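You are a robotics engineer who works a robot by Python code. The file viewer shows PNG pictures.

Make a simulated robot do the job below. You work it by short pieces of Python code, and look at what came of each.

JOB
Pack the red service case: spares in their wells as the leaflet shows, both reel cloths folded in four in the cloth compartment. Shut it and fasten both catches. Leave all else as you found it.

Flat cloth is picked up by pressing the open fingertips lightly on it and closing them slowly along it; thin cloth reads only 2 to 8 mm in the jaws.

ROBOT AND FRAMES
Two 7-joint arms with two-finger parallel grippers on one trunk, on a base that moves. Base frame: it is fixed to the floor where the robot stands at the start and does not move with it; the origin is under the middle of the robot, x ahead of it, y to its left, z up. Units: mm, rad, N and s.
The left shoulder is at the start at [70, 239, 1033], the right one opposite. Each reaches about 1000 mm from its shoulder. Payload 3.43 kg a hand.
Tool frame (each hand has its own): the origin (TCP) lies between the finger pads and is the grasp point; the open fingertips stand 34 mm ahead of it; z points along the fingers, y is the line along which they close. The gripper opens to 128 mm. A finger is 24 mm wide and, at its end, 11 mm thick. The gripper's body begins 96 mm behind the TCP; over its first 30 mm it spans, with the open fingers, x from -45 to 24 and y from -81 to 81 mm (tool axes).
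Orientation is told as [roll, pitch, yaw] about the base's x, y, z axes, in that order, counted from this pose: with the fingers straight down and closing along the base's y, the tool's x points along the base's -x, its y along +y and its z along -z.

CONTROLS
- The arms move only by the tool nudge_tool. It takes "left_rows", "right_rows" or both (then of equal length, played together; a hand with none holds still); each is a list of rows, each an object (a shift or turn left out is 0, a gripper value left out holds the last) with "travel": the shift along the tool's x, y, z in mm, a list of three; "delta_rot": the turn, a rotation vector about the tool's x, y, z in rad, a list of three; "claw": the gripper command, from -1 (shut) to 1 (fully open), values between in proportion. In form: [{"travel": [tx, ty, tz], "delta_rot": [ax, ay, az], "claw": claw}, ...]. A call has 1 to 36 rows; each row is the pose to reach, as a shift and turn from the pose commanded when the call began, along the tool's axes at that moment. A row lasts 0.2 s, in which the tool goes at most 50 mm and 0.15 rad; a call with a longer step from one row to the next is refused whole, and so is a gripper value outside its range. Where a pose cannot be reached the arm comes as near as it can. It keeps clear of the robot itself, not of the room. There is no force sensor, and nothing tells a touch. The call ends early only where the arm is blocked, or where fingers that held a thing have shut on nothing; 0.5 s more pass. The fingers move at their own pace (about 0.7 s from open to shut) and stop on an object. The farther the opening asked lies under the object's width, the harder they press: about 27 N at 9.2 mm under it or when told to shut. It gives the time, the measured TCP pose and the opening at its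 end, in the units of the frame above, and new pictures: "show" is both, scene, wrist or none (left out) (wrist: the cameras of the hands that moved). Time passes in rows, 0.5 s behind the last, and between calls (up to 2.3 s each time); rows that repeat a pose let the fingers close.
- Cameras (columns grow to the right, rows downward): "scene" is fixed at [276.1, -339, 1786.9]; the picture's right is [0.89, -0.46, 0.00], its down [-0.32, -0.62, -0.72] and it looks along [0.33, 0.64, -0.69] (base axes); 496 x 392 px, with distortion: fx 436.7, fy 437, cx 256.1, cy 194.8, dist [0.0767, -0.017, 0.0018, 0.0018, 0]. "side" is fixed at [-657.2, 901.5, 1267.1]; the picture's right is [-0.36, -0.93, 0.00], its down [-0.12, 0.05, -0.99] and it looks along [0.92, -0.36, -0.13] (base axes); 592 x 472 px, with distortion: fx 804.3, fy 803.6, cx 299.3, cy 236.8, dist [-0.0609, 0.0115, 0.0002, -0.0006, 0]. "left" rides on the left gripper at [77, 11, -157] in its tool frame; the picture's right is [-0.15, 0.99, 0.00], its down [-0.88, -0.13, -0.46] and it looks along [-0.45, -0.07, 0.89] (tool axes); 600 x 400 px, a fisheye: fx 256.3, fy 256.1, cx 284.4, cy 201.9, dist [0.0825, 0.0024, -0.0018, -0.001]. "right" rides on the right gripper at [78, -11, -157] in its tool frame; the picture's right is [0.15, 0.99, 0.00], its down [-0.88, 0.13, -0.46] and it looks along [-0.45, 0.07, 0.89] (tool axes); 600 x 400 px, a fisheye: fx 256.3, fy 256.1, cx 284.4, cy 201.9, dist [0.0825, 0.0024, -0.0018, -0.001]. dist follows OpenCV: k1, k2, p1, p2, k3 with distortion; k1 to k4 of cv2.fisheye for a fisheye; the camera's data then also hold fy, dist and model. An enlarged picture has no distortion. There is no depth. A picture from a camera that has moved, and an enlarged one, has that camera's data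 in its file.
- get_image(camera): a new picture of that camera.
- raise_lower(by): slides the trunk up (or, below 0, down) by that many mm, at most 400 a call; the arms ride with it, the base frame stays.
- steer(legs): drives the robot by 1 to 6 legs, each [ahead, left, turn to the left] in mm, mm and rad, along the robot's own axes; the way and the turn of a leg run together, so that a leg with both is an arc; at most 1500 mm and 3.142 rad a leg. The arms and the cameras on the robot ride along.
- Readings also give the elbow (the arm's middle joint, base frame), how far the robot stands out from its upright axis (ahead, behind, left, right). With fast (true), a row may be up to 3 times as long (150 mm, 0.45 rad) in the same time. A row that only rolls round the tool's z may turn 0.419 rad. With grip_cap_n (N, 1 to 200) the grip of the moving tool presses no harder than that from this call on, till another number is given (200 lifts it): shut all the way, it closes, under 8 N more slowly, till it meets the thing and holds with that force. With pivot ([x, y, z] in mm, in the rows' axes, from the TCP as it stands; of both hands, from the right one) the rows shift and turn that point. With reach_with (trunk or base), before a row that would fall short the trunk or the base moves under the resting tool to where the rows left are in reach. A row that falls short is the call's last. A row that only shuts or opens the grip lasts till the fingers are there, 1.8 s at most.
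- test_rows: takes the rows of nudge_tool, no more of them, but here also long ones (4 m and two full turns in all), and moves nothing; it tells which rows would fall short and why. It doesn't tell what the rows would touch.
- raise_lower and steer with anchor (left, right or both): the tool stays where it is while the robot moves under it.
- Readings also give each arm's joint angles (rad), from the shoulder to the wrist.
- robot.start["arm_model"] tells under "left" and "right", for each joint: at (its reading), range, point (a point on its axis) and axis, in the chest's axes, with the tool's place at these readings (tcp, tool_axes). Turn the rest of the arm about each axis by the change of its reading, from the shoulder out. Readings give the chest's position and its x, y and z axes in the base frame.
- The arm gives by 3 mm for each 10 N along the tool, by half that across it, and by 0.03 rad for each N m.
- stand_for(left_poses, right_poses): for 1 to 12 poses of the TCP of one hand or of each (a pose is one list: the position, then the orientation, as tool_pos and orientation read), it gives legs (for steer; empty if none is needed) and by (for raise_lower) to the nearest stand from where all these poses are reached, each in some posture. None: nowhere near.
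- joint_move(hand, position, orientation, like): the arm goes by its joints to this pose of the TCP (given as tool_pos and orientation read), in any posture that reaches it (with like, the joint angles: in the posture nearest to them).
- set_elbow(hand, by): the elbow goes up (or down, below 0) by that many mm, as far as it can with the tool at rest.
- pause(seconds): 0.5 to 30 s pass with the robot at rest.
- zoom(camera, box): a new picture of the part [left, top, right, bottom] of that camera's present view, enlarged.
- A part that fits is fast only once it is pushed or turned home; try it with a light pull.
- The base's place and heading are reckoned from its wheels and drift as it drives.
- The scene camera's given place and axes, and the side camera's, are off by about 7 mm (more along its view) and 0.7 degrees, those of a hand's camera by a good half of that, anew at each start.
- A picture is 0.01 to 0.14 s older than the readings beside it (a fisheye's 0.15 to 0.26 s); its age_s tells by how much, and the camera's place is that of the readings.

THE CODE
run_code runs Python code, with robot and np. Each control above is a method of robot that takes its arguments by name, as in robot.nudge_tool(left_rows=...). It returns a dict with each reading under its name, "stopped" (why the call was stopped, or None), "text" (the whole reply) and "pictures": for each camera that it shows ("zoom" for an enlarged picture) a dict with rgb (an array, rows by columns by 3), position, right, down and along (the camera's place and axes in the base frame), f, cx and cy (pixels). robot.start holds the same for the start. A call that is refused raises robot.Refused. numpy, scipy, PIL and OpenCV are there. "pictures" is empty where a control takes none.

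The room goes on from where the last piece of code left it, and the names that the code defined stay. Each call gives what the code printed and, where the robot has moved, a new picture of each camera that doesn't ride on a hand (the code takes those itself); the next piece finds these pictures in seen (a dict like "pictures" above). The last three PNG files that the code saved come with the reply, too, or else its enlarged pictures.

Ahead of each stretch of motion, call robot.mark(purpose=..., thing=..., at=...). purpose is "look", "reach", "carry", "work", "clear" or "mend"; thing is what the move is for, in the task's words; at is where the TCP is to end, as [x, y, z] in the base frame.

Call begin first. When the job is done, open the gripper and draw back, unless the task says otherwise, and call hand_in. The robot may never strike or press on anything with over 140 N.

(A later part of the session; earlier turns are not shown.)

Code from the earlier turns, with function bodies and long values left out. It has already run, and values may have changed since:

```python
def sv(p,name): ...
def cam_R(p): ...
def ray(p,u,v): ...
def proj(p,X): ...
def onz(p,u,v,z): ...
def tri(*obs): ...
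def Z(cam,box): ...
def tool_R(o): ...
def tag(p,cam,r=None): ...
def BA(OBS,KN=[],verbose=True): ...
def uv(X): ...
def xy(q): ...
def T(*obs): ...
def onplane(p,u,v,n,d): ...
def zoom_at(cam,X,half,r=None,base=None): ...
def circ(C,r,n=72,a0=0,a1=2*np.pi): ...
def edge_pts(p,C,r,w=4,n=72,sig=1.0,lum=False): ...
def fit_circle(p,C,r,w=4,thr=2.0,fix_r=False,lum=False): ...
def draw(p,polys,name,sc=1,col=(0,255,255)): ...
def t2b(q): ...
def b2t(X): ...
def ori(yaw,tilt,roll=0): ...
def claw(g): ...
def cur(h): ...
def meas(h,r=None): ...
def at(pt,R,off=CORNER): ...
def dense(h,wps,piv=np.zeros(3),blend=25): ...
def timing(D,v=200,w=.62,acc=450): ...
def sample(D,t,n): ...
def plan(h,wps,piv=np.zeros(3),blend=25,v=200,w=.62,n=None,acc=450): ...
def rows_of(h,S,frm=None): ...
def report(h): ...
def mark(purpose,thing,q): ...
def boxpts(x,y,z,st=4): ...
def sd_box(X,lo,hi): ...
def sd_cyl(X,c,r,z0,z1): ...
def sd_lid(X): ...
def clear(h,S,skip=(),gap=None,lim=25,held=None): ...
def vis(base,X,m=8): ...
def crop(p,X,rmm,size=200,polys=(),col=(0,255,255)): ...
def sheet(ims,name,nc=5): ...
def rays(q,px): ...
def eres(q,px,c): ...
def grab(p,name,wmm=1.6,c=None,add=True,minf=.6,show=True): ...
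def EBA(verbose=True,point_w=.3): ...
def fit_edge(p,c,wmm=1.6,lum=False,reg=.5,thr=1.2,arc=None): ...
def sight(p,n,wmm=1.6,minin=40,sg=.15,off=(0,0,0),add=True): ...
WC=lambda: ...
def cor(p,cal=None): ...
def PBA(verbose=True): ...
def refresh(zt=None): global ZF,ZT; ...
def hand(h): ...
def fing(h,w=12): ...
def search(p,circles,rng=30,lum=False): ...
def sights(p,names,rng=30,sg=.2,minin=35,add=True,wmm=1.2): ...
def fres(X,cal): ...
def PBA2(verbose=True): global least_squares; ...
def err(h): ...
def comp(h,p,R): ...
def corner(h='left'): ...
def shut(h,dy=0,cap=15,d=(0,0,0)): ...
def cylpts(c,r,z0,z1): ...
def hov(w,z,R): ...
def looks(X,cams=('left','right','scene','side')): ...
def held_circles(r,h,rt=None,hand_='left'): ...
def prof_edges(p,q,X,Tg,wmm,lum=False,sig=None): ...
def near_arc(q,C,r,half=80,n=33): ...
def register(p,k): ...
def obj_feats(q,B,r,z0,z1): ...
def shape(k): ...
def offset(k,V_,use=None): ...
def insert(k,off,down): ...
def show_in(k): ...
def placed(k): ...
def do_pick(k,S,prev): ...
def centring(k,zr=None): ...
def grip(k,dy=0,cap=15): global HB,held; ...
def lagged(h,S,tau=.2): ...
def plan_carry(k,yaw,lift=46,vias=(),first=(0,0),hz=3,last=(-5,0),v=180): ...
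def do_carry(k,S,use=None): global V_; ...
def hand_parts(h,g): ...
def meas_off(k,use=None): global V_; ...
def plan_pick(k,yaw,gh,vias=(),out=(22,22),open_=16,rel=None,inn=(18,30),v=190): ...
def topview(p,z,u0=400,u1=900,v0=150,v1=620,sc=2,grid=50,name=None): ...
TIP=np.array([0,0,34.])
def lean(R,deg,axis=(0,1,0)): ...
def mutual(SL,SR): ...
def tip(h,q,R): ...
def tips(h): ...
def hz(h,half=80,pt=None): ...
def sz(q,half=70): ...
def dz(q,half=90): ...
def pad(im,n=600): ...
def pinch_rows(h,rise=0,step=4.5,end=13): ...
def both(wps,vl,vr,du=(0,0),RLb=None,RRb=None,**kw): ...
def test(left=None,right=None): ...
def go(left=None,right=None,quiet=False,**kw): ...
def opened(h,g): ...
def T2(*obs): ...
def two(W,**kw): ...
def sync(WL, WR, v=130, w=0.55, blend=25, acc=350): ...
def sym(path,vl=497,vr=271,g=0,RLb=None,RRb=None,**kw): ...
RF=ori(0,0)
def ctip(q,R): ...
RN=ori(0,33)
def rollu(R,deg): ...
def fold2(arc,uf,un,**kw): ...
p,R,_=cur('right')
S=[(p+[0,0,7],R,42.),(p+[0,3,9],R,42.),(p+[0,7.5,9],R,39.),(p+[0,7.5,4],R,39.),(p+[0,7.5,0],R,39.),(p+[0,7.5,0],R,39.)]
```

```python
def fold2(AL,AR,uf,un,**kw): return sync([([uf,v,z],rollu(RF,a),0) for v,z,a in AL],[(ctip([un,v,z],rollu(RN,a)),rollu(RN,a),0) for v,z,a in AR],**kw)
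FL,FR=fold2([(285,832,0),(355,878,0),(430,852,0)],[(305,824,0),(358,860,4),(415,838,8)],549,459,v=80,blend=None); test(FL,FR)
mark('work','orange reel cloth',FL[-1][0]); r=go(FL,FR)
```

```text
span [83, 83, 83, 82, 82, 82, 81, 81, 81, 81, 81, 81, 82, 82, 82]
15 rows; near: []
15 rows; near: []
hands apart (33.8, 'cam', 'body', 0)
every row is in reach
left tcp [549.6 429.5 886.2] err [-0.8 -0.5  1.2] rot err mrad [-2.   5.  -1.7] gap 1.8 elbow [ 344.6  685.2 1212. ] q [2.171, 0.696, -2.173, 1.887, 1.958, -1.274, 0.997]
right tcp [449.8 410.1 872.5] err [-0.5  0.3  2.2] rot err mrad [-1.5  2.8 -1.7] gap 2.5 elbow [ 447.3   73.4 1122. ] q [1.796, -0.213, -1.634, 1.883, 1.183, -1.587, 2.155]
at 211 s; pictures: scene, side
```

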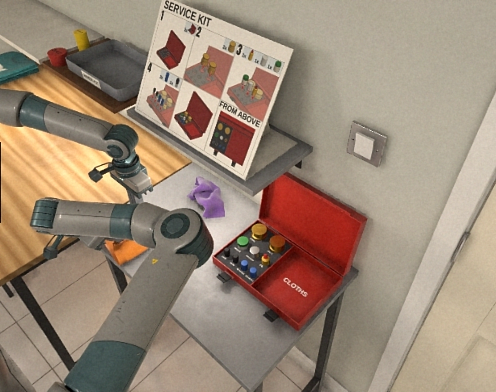

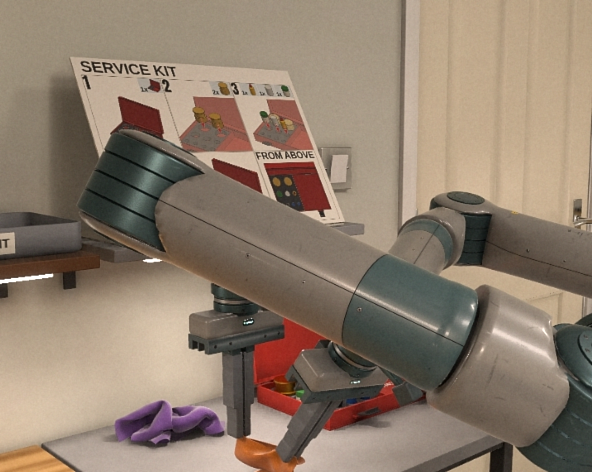

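```python
zl=hz('left',130,[500,440,790]); zr=hz('right',120,[500,430,790])
sheet([zl['rgb'],zr['rgb'],topview(zl,782,410,610,330,530,3,25),pad(sz([500,430,800],55)['rgb'])],'o1.png',2)
```

```text
at 211 s; pictures: o1.png
```

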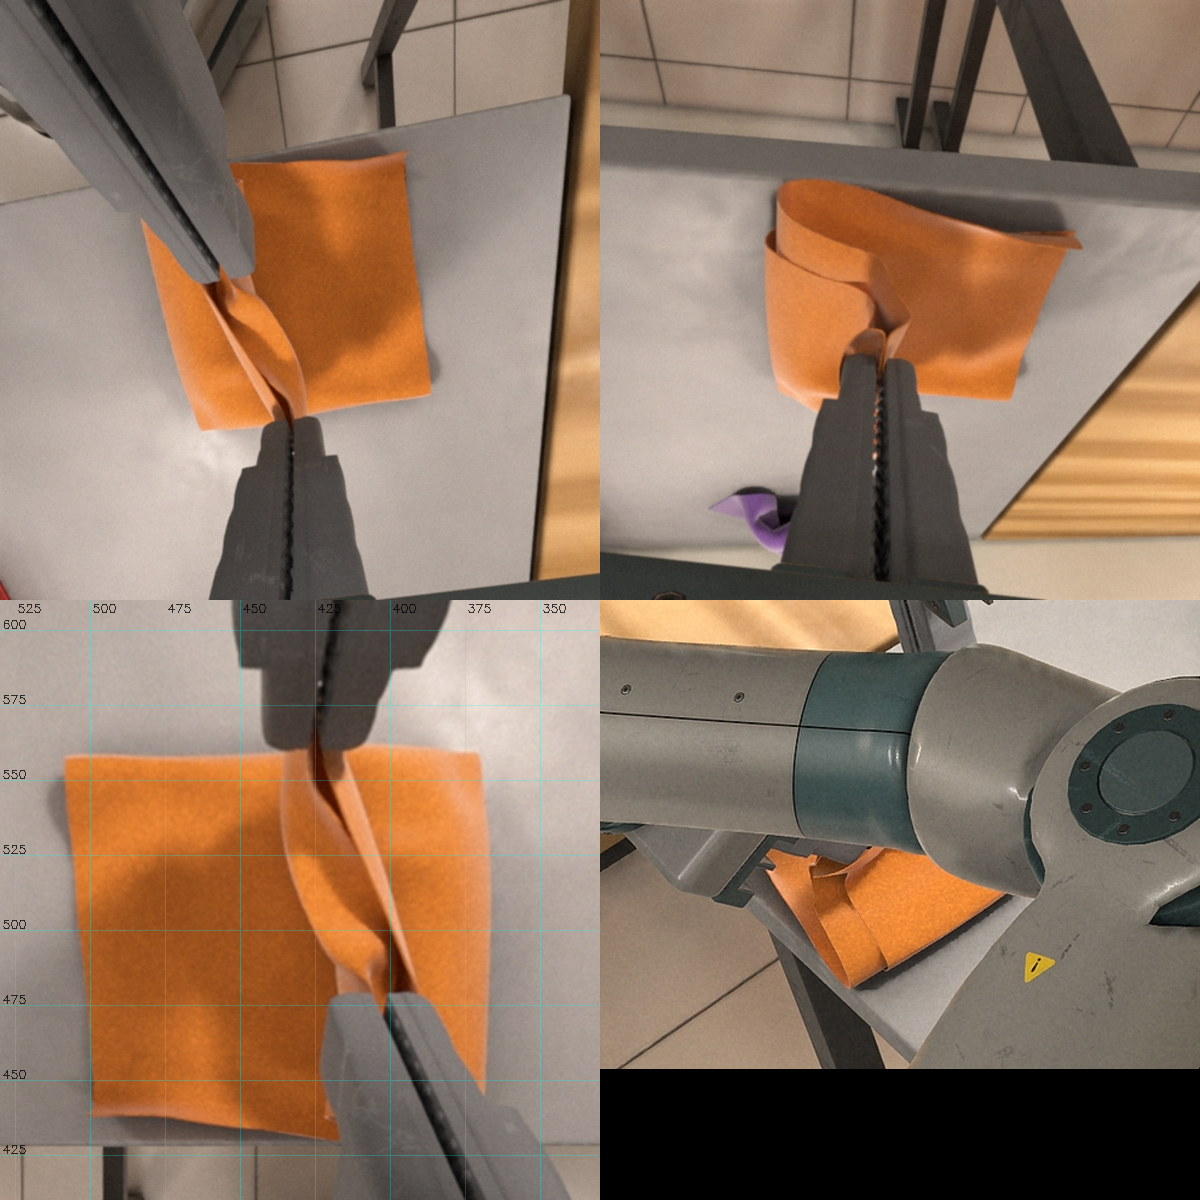

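```python
FL,FR=sync([([548,468,830],rollu(RF,-8),0),([546,490,798],rollu(RF,-16),0)],[(ctip([456,446,820],rollu(RN,9)),rollu(RN,9),0),(ctip([453,463,797],rollu(RN,10)),rollu(RN,10),0)],v=60,blend=None); test(FL,FR)
mark('work','orange reel cloth',FL[-1][0]); r=go(FL,FR)
```

```text
span [83, 83, 84, 85, 85, 86, 87, 88, 88]
9 rows; near: []
9 rows; near: []
hands apart (30.0, 'cam', 'body', 7)
every row is in reach
left tcp [545.9 498.6 830.9] err [-1.5 -0.8  1.2] rot err mrad [ 1.3 -0.  -5.7] gap 1.8 elbow [ 289.6  772.3 1138. ] q [2.051, 0.981, -2.164, 1.871, 1.981, -1.131, 0.716]
right tcp [443.4 457.4 831.5] err [-0.9  0.7  2.4] rot err mrad [ 3.1 -1.2 -4.4] gap 2.5 elbow [ 438.7  114.4 1092. ] q [1.73, -0.314, -1.698, 1.778, 1.096, -1.532, 2.196]
at 213 s; pictures: scene, side
```

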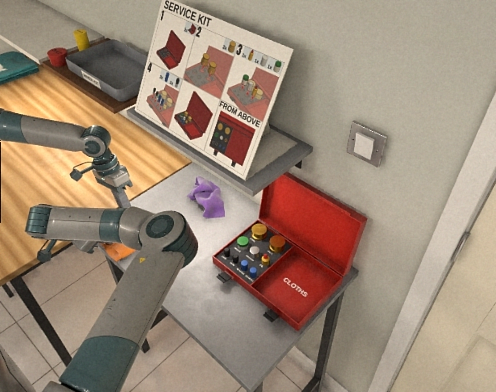

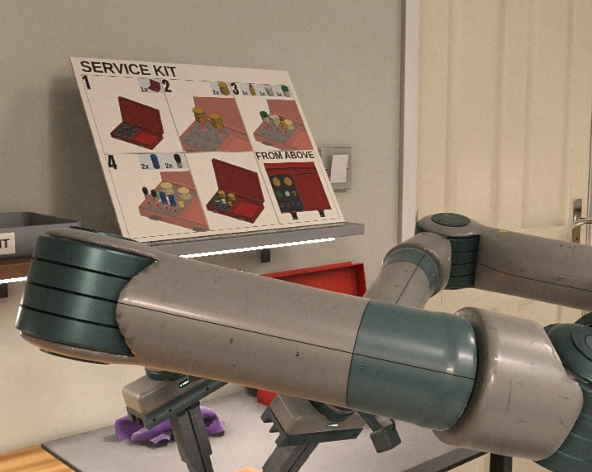

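```python
zl=hz('left',120,[505,450,790]); zr=hz('right',100,[490,450,790])
sheet([zl['rgb'],zr['rgb'],topview(zl,786,410,610,330,530,3,25),pad(sz([500,440,800],45)['rgb'])],'o1.png',2)
```

```text
at 213 s; pictures: o1.png
```

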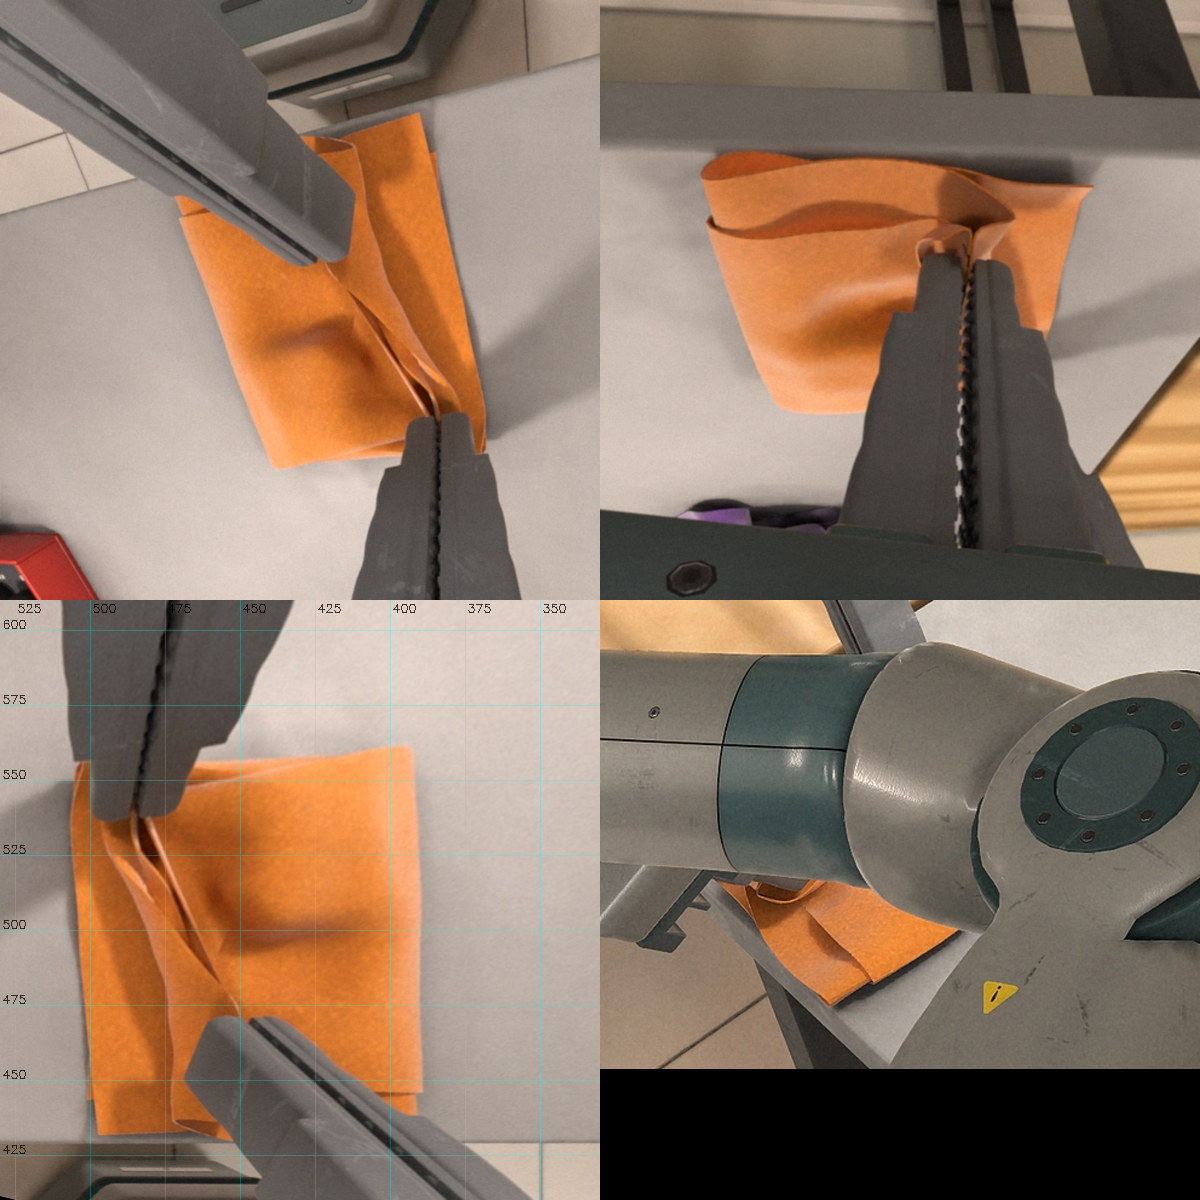

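```python
def rc(q,a): return (ctip(q,rollu(RN,a)),rollu(RN,a))
RLw=ori(-60,25)
FL,FR=sync([([546,500,800],rollu(RF,-16),26),([546,522,803],rollu(RF,-16),40),([546,545,835],rollu(RF,-18),40),([535,580,872],RLw,40)],
 [(*rc([453,476,797],13),30),(*rc([453,506,798],22),40),(*rc([453,510,830],22),40),([470,455,850],ori(30,15),70)],v=[40,55,100,140],blend=8,w=.65); test(FL,FR)
mark('clear','orange reel cloth',FR[-1][0]); r=go(FL,FR)
```

```text
span [88, 87, 86, 85, 87, 90, 93, 97, 101, 107, 112, 119, 126, 134, 140, 142]
16 rows; near: []
16 rows; near: []
hands apart (20.7, 'body', 'body', 10)
every row is in reach
left tcp [528.7 592.6 902.8] err [-0.5  0.1  1. ] rot err mrad [2.  3.2 0.7] gap 41.0 elbow [ 179.2  835.9 1096. ] q [2.121, 1.302, -1.995, 1.915, 1.932, -1.237, -0.482]
right tcp [461.5 450.9 882.4] err [-1.5  0.7  1.5] rot err mrad [ 4.4  0.  -4.3] gap 69.5 elbow [ 446.2   81.4 1120.1] q [1.784, -0.232, -1.564, 1.566, 1.522, -1.449, 1.29]
at 217 s; pictures: scene, side
```

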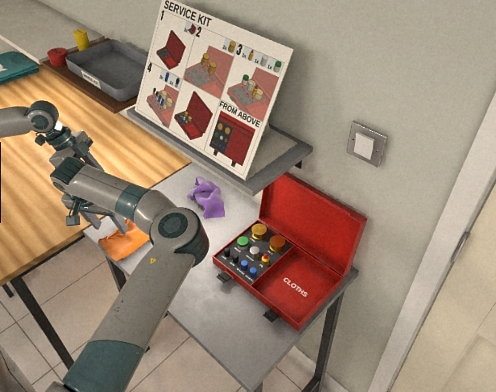

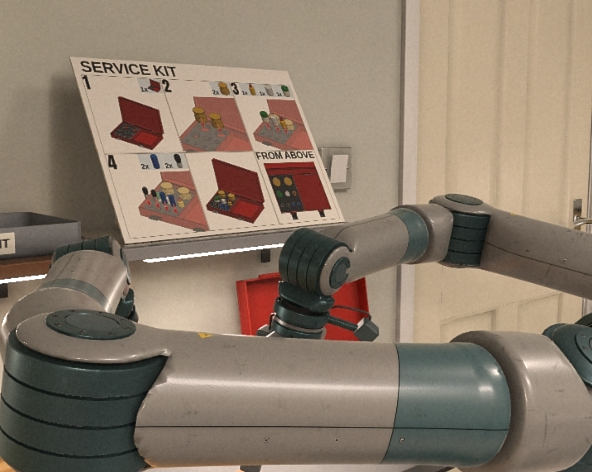

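```python
zl=hz('left',70,[497,450,788]); zr=hz('right',100,[497,450,788])
sheet([zl['rgb'],zr['rgb'],topview(zl,788,410,610,350,550,3,25),topview(zr,788,410,610,350,550,3,25)],'o1.png',2)
```

```text
at 217 s; pictures: o1.png
```

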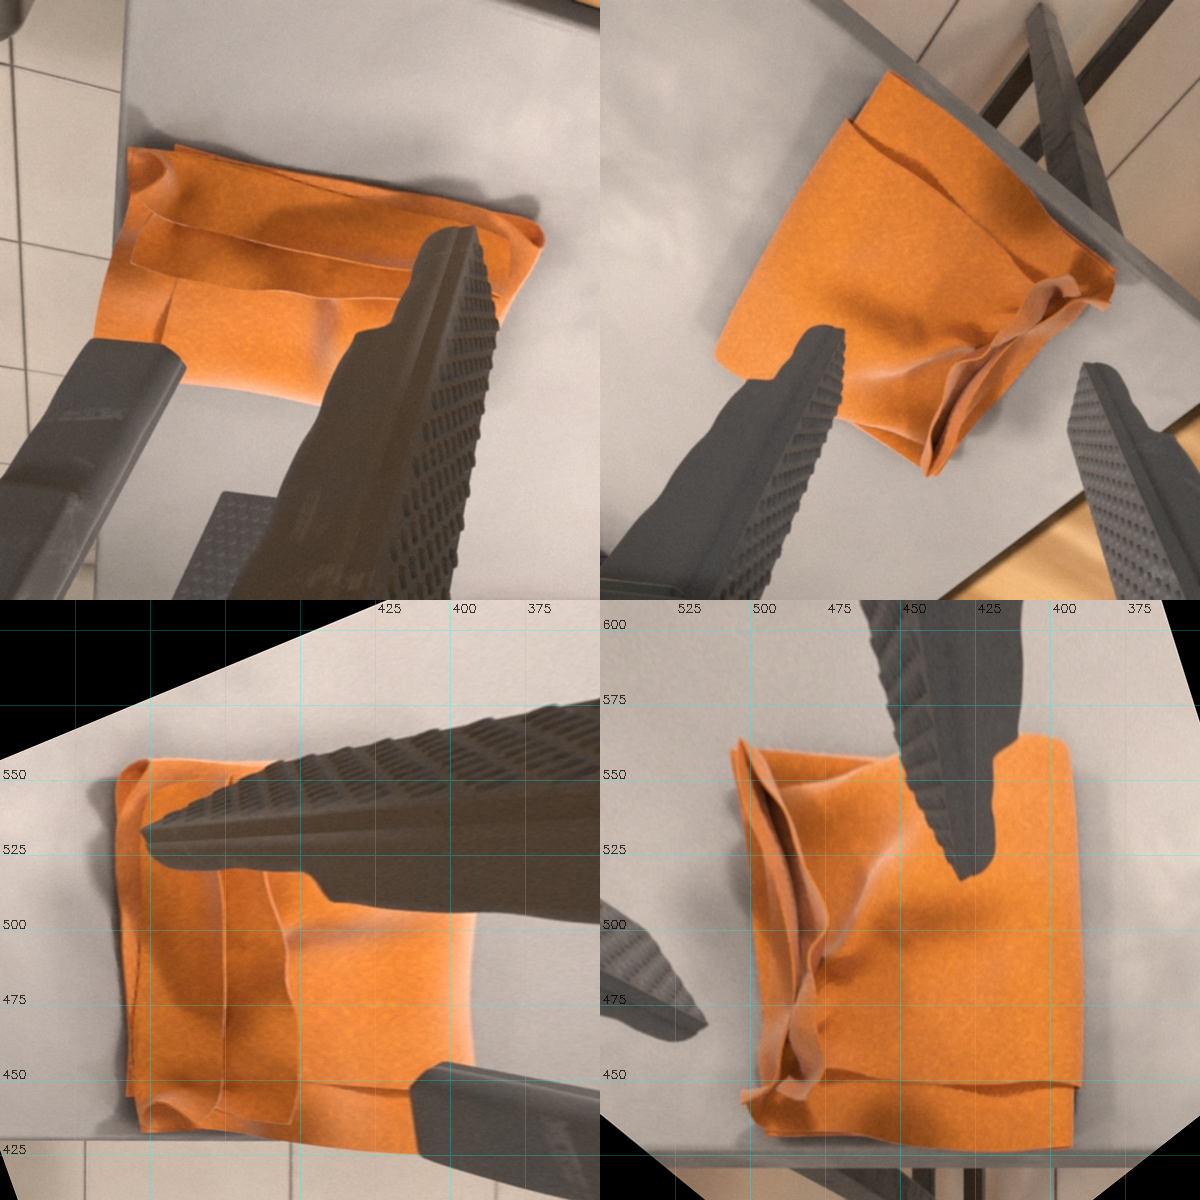

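```python
Rs=rollu(RF,2.5)
S=plan('right',[(tip('right',[497,436,822],RF),RF,30),(tip('right',[497,436,783],Rs),Rs,30)],piv=TIP,v=[130,55],blend=10); test(right=S)
mark('work','orange reel cloth',S[-1][0]); r=go(right=S); print(tips('right'))
p,R,_=cur('right'); S=[(p+R@[0,(g-30)/2,0],R,float(g)) for g in(37,45,53,61,69,76)]; test(right=S); r=go(right=S); print(tips('right'))
```

```text
every row is in reach
right tcp [496.6 435.  817.6] err [-1.   0.9  2.5] rot err mrad [-1.6  2.  -3.7] gap 28.4 elbow [ 451.5   86.8 1064. ] q [1.655, -0.246, -1.606, 1.307, 1.663, -1.494, 1.546]
(array([496.6, 436.4, 783.6]), array([497.6, 435.6, 781.1]))
every row is in reach
right tcp [496.4 457.4 818.6] err [-1.2  0.3  2.5] rot err mrad [-1.6  2.  -1.7] gap 76.0 elbow [ 443.6  110.4 1062. ] q [1.653, -0.304, -1.6, 1.225, 1.662, -1.503, 1.524]
(array([496.3, 458.8, 784.6]), array([497.6, 458.6, 782.1]))
at 221 s; pictures: scene, side
```

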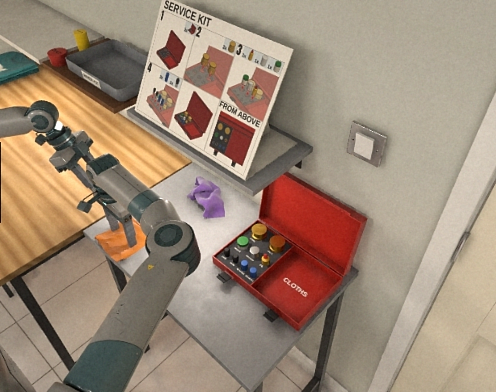

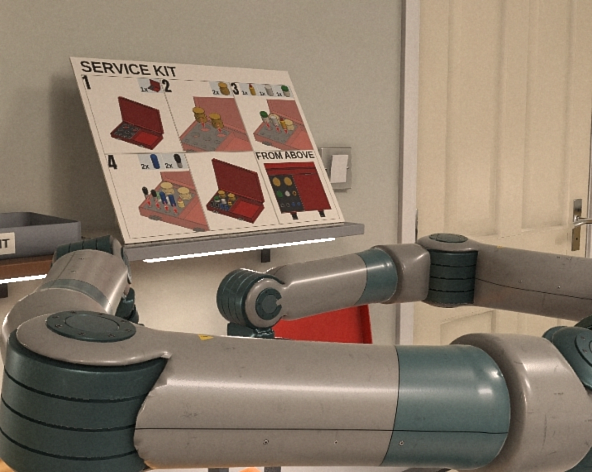

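```python
zl=hz('left',70,[497,450,788]); zr=hz('right',120,[497,450,788])
sheet([zl['rgb'],zr['rgb']],'o1.png',2)
```

```text
at 221 s; pictures: o1.png
```

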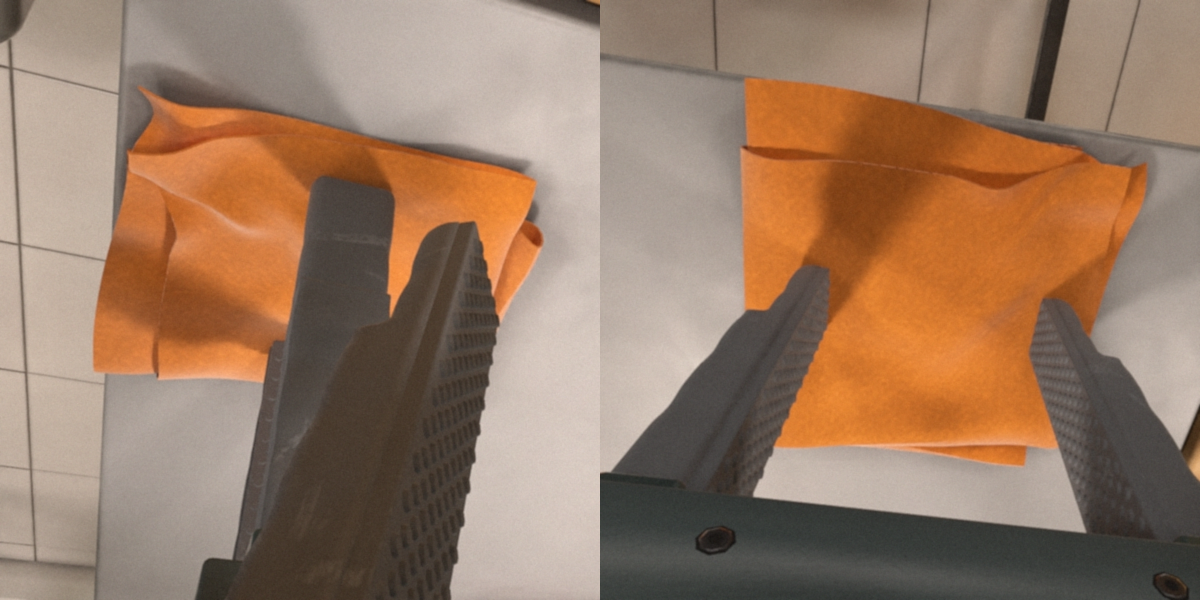

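```python
def tp(q,R,g): return (tip('right',q,R),R,float(g))
S=[tp([497,458,790],Rs,76),tp([496,454,793],RF,68),tp([495,450,792],RF,60),tp([495,450,786],RF,60),tp([495,450,780.3],RF,60),tp([495,450,780.3],RF,60)]
test(right=S); mark('reach','orange reel cloth',S[-1][0]); r=go(right=S); print(tips('right'))
r=go(right=pinch_rows('right',step=7.5))
```

```text
every row is in reach
right tcp [494.8 450.  816.7] err [-0.8  0.4  4.3] rot err mrad [ 3.   3.  -1.7] gap 59.8 elbow [ 443.   111.7 1063. ] q [1.653, -0.309, -1.607, 1.222, 1.665, -1.534, 1.524]
(array([494.7, 450.1, 782.7]), array([495.6, 449.6, 778.4]))
right tcp [494.6 450.5 816.7] err [-1.   0.9  4.3] rot err mrad [ 2.  -3.  -1.7] gap 6.1 elbow [ 442.4  112.9 1063. ] q [1.655, -0.311, -1.607, 1.223, 1.662, -1.534, 1.527]
at 230 s; pictures: scene, side
```

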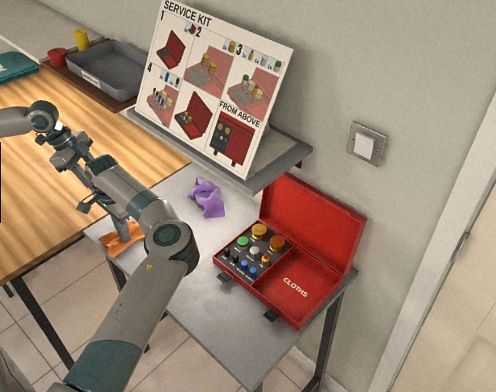

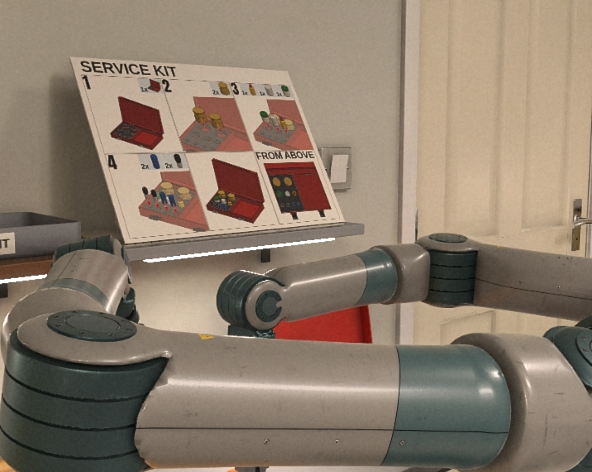

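```python
zl=hz('left',70,[497,450,788]); zr=hz('right',110,[490,450,788])
sheet([zl['rgb'],zr['rgb']],'o1.png',2)
```

```text
at 230 s; pictures: o1.png
```

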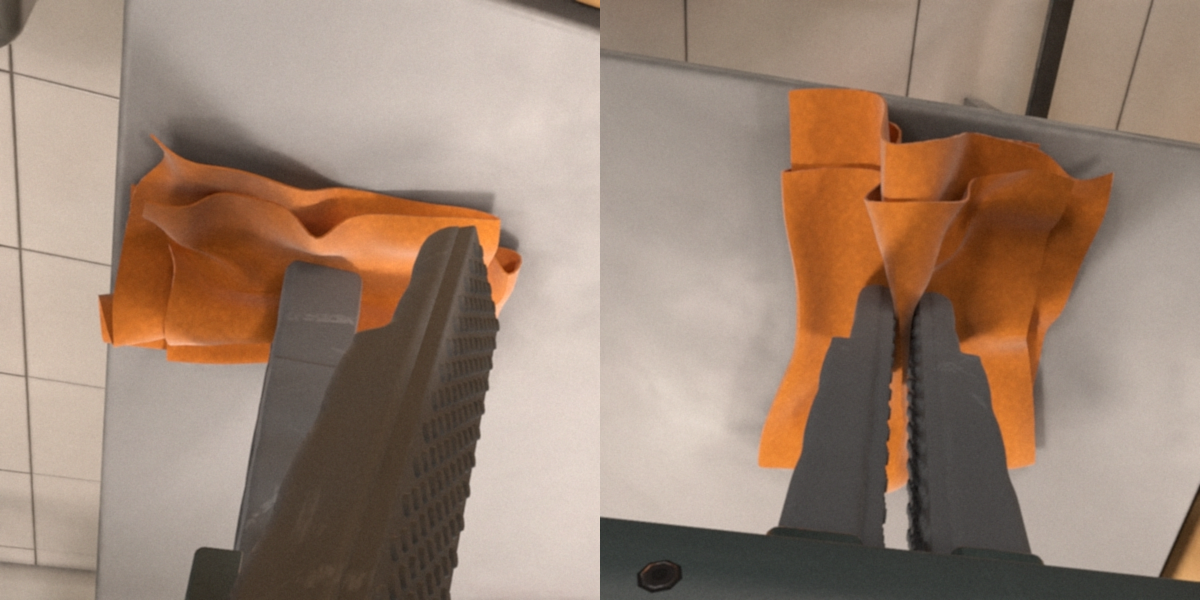

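```python
S=plan('right',[tp([495,445,862],RF,0),tp([525,20,872],RF,0),tp([640,-35,866],RF,0),tp([706,-35,845],RF,0)],piv=TIP,v=[90,190,150,110],blend=[30,70,30],acc=330)
clear('right',S,skip=['table'],lim=40); mutual([cur('left')],S); test(right=S)
mark('carry','orange reel cloth',S[-1][0]); r=go(right=S)
```

```text
25 rows; near: [(21.6, 'body', 'shelf', 19)]
hands apart (20.4, 'body', 'body', 2)
every row is in reach
right tcp [705.  -35.2 878.6] err [-1.6  0.2  1.5] rot err mrad [-2.   0.  -1.7] gap 3.6 elbow [ 428.8 -234.  1079. ] q [1.689, 0.52, -1.552, 1.246, 1.641, -1.676, 0.726]
at 235 s; pictures: scene, side
```

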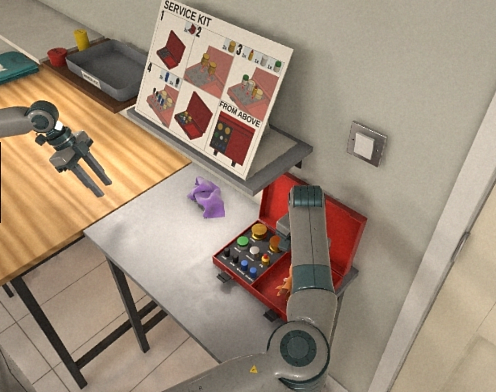

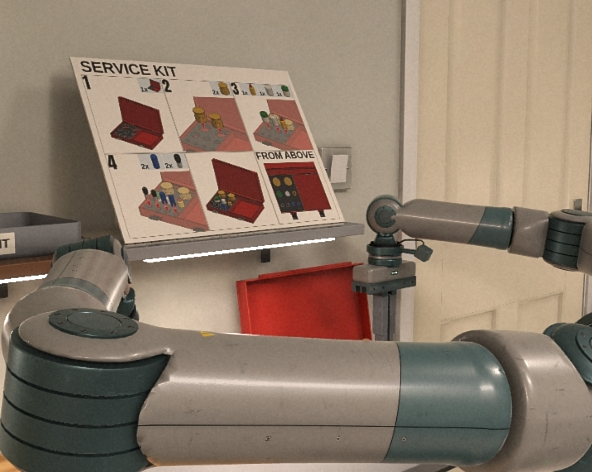

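```python
sheet([hz('right',130)['rgb'],pad(sz([706,-35,820],55)['rgb']),pad(dz([706,-35,830],65)['rgb'])],'o1.png',3)
```

```text
at 235 s; pictures: o1.png
```

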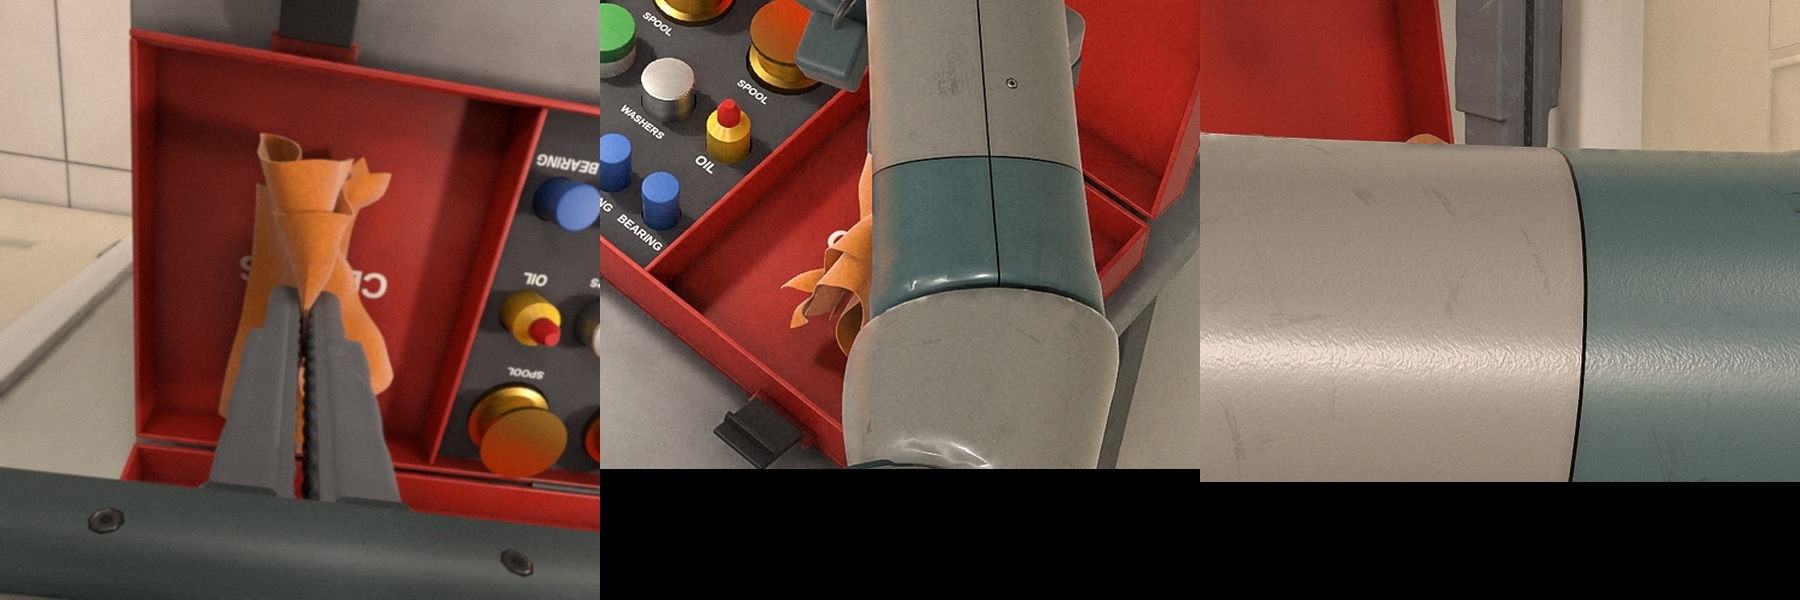

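```python
S=plan('right',[tp([707,-35,797],RF,0)],piv=TIP,v=45); test(right=S); mark('carry','orange reel cloth',S[-1][0]); r=go(right=S)
```

```text
every row is in reach
right tcp [706.4 -35.2 831.1] err [-1.2  0.2  2. ] rot err mrad [-2.   0.  -1.7] gap 3.6 elbow [ 430.3 -235.7 1052. ] q [1.62, 0.527, -1.557, 1.262, 1.597, -1.618, 0.731]
at 237 s; pictures: scene, side
```

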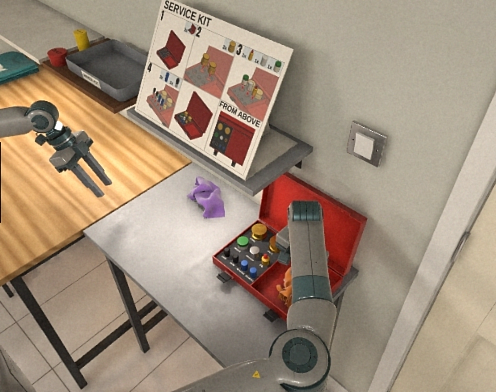

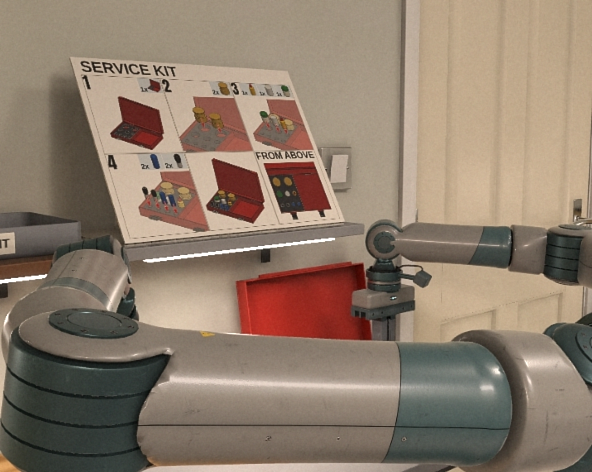

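```python
sheet([hz('right',120)['rgb'],pad(sz([690,-35,800],40)['rgb'])],'o1.png',2)
```

```text
at 237 s; pictures: o1.png
```

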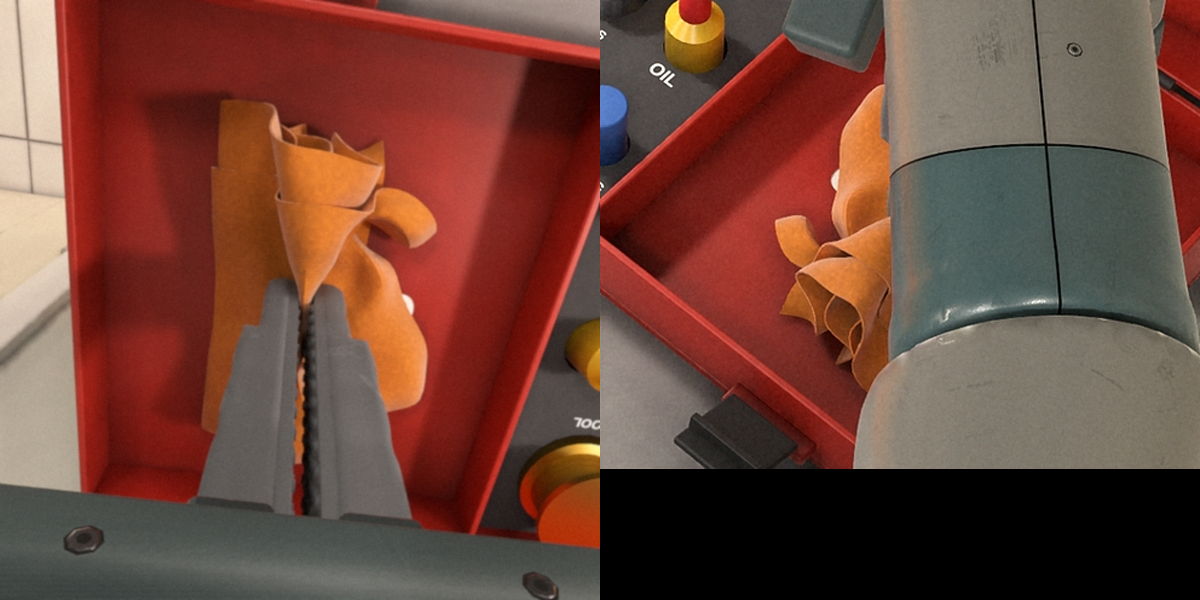

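```python
S=plan('right',[tp([707,-60,800],RF,0),tp([707,-71,788],RF,0),tp([707,-71,783.8],RF,0)],piv=TIP,v=45,blend=5); clear('right',S,skip=['table']); test(right=S); mark('work','orange reel cloth',S[-1][0]); r=go(right=S); print(tips('right'))
sv(hz('right',120),'o2.png')
```

```text
6 rows; near: [(24.3, 'finger', 'wR', 5)]
every row is in reach
right tcp [704.5 -68.5 824.4] err [-3.1  2.9  8.5] rot err mrad [5.  4.  1.3] gap 4.0 elbow [ 419.1 -256.  1050. ] q [1.621, 0.578, -1.578, 1.257, 1.611, -1.6, 0.672]
(array([704.3, -68.4, 790.4]), array([707.6, -71.4, 781.9]))
at 239 s; pictures: scene, side, o2.png
```

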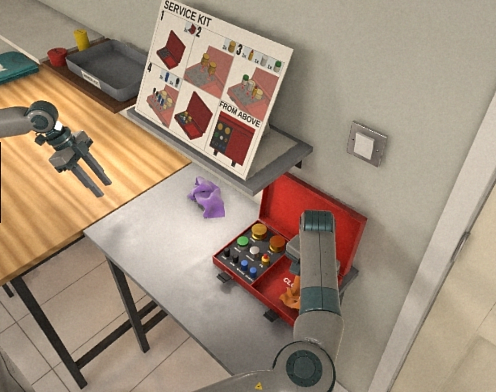

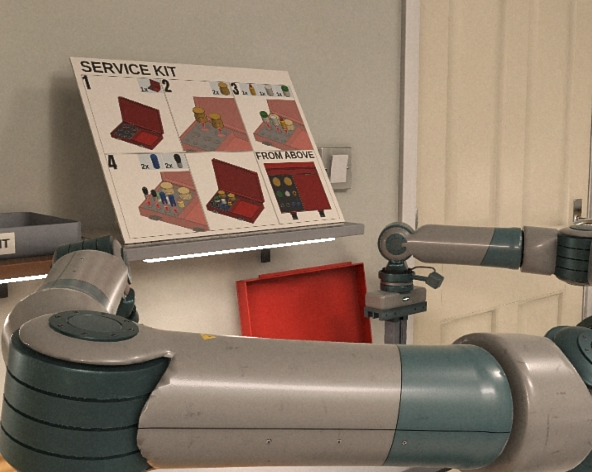

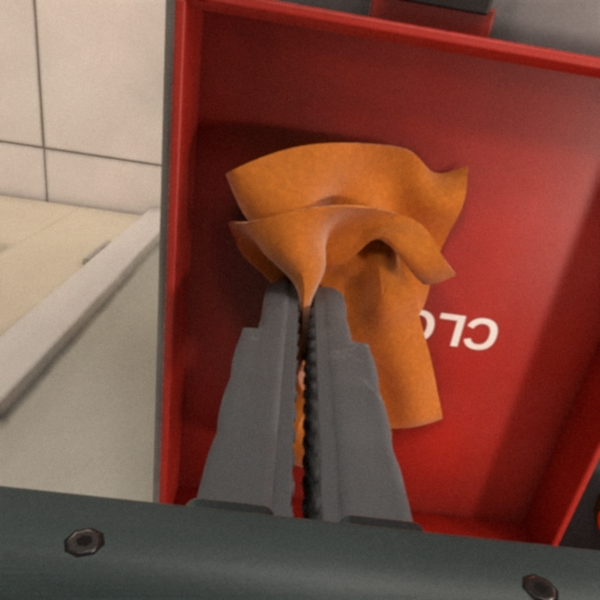

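```python
S=plan('right',[tp([707,-66,815],RF,0),tp([707,-18,846],RF,0)],piv=TIP,v=70,blend=15); clear('right',S,skip=['table'],lim=30); test(right=S); mark('mend','orange reel cloth',S[-1][0]); r=go(right=S)
```

```text
7 rows; near: [(28.7, 'finger', 'wR', 0)]
every row is in reach
right tcp [706.2 -18.4 879.6] err [-1.4 -0.   1.5] rot err mrad [-2.   0.  -1.7] gap 3.6 elbow [ 433.6 -221.9 1077. ] q [1.688, 0.49, -1.538, 1.236, 1.637, -1.684, 0.747]
at 241 s; pictures: scene, side
```

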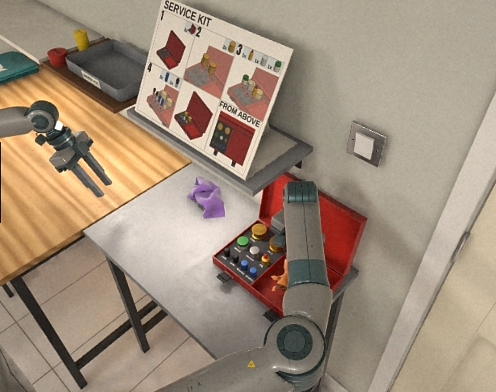

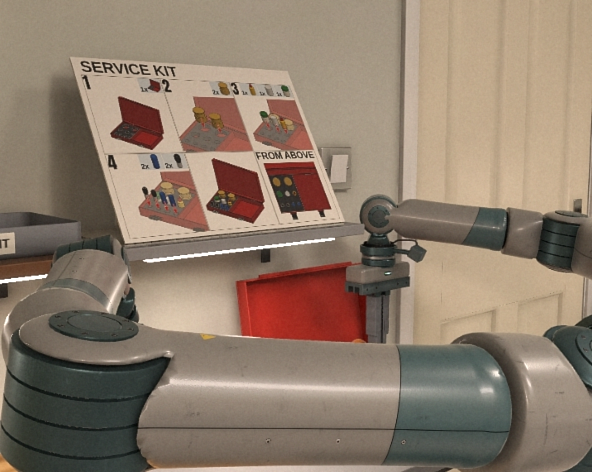

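```python
sheet([hz('right',100)['rgb'],pad(sz([690,-20,820],40)['rgb']),pad(dz([706,-20,830],50)['rgb'])],'o1.png',3)
```

```text
at 241 s; pictures: o1.png
```

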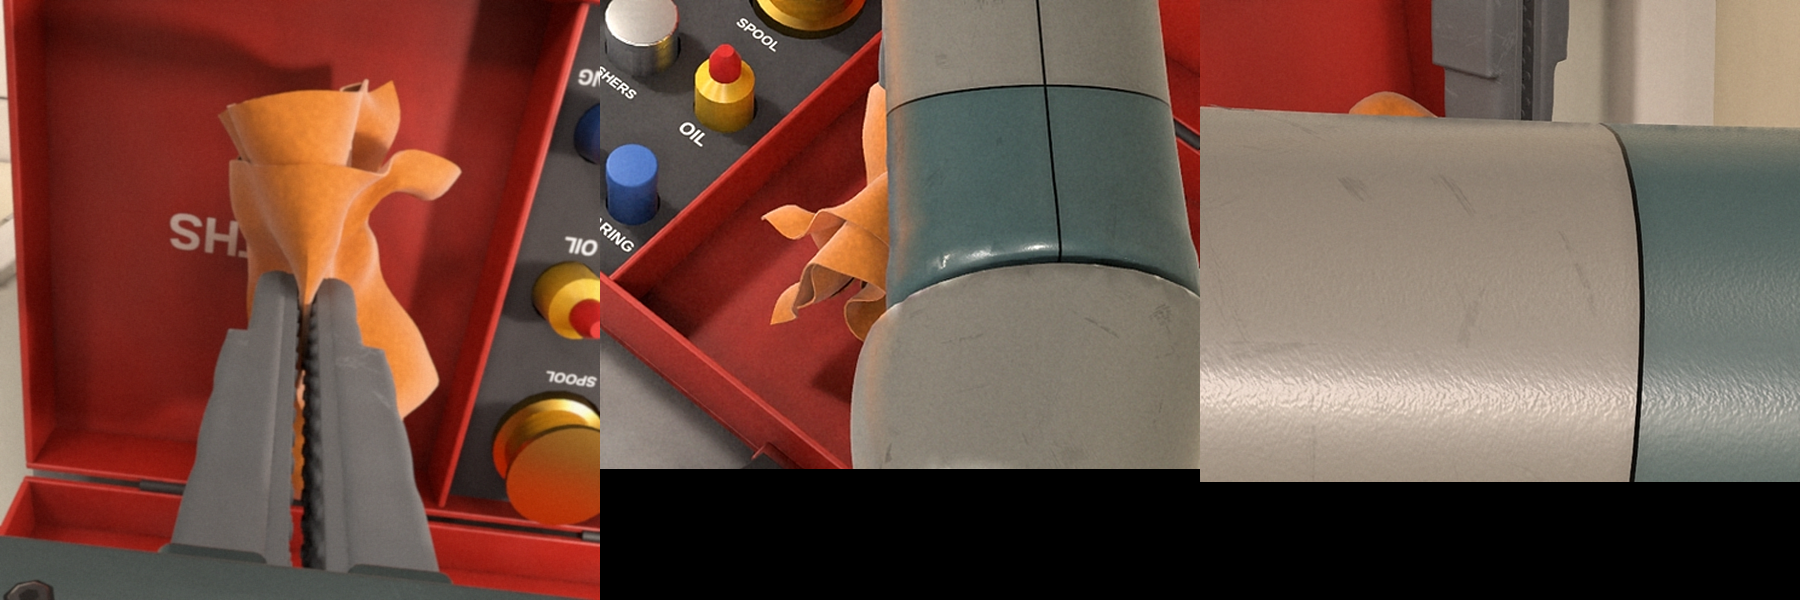

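```python
S=plan('right',[tp([707,-60,826],RF,0),tp([707,-44,808],RF,0),tp([707,-32,797],RF,0)],piv=TIP,v=50,blend=8); test(right=S); mark('mend','orange reel cloth',S[-1][0]); r=go(right=S)
```

```text
every row is in reach
right tcp [706.1 -32.6 832.4] err [-1.5 -0.2  3.3] rot err mrad [-3.  -2.  -1.7] gap 4.0 elbow [ 430.7 -234.8 1056. ] q [1.628, 0.522, -1.571, 1.264, 1.604, -1.609, 0.737]
at 243 s; pictures: scene, side
```

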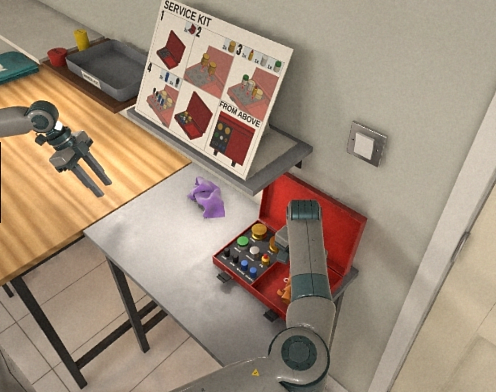

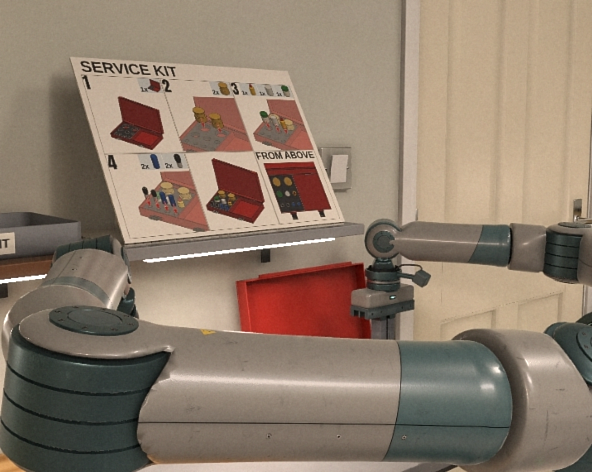

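```python
sheet([hz('right',110)['rgb'],pad(sz([690,-30,800],40)['rgb'])],'o1.png',2)
```

```text
at 243 s; pictures: o1.png
```

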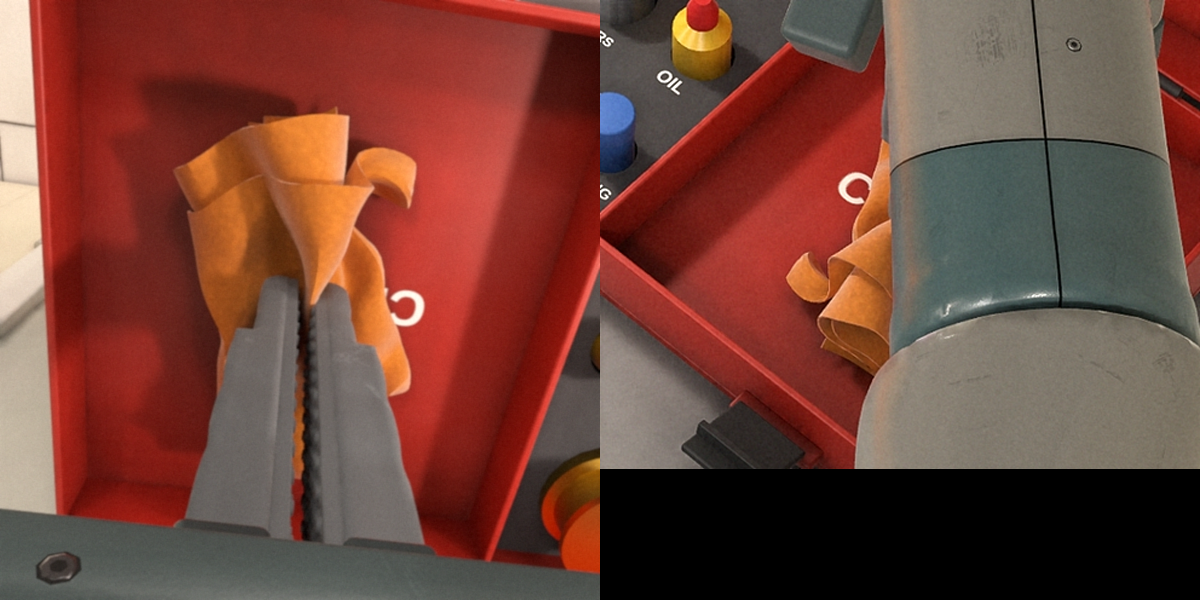

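```python
S=plan('right',[tp([707,-22,838],RF,0),tp([707,-36,816],RF,0)],piv=TIP,v=55,blend=6); test(right=S); mark('mend','orange reel cloth',S[-1][0]); r=go(right=S,quiet=True)
h0=hz('right',110)
r=go(right=opened('right',84))
```

```text
every row is in reach
right tcp [706.2 -36.5 849.7] err [-1.4 -0.1  1.6] rot err mrad [-3.   2.  -1.7] gap 83.9 elbow [ 429.4 -235.3 1062. ] q [1.644, 0.525, -1.55, 1.255, 1.611, -1.644, 0.728]
at 246 s; pictures: scene, side, 627_zoom.png
```

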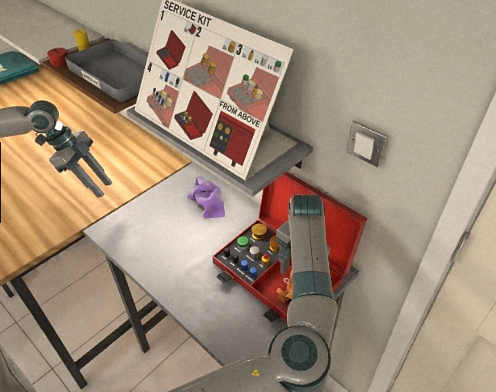

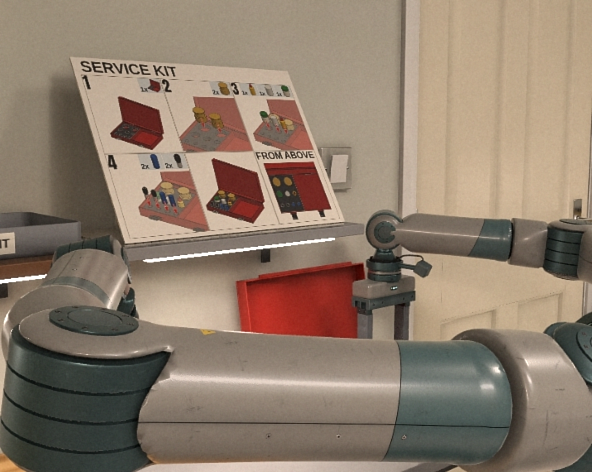

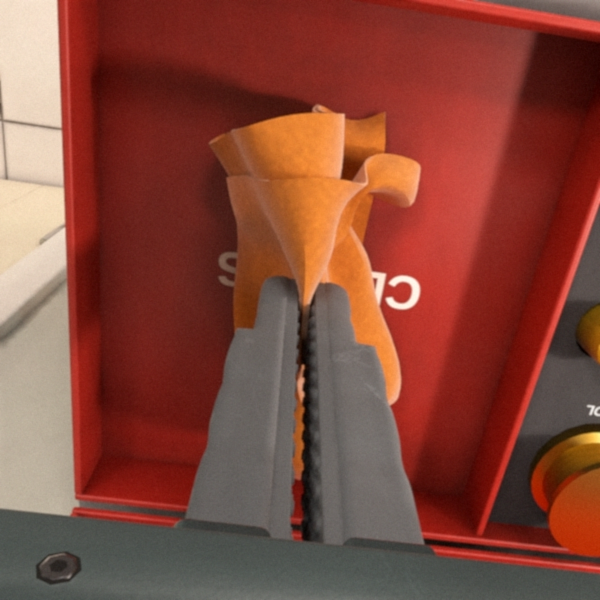

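```python
zr=hz('right',130,[700,-33,790]); sheet([h0['rgb'],zr['rgb'],pad(sz([690,-30,800],40)['rgb'])],'o1.png',3)
```

```text
at 246 s; pictures: o1.png
```

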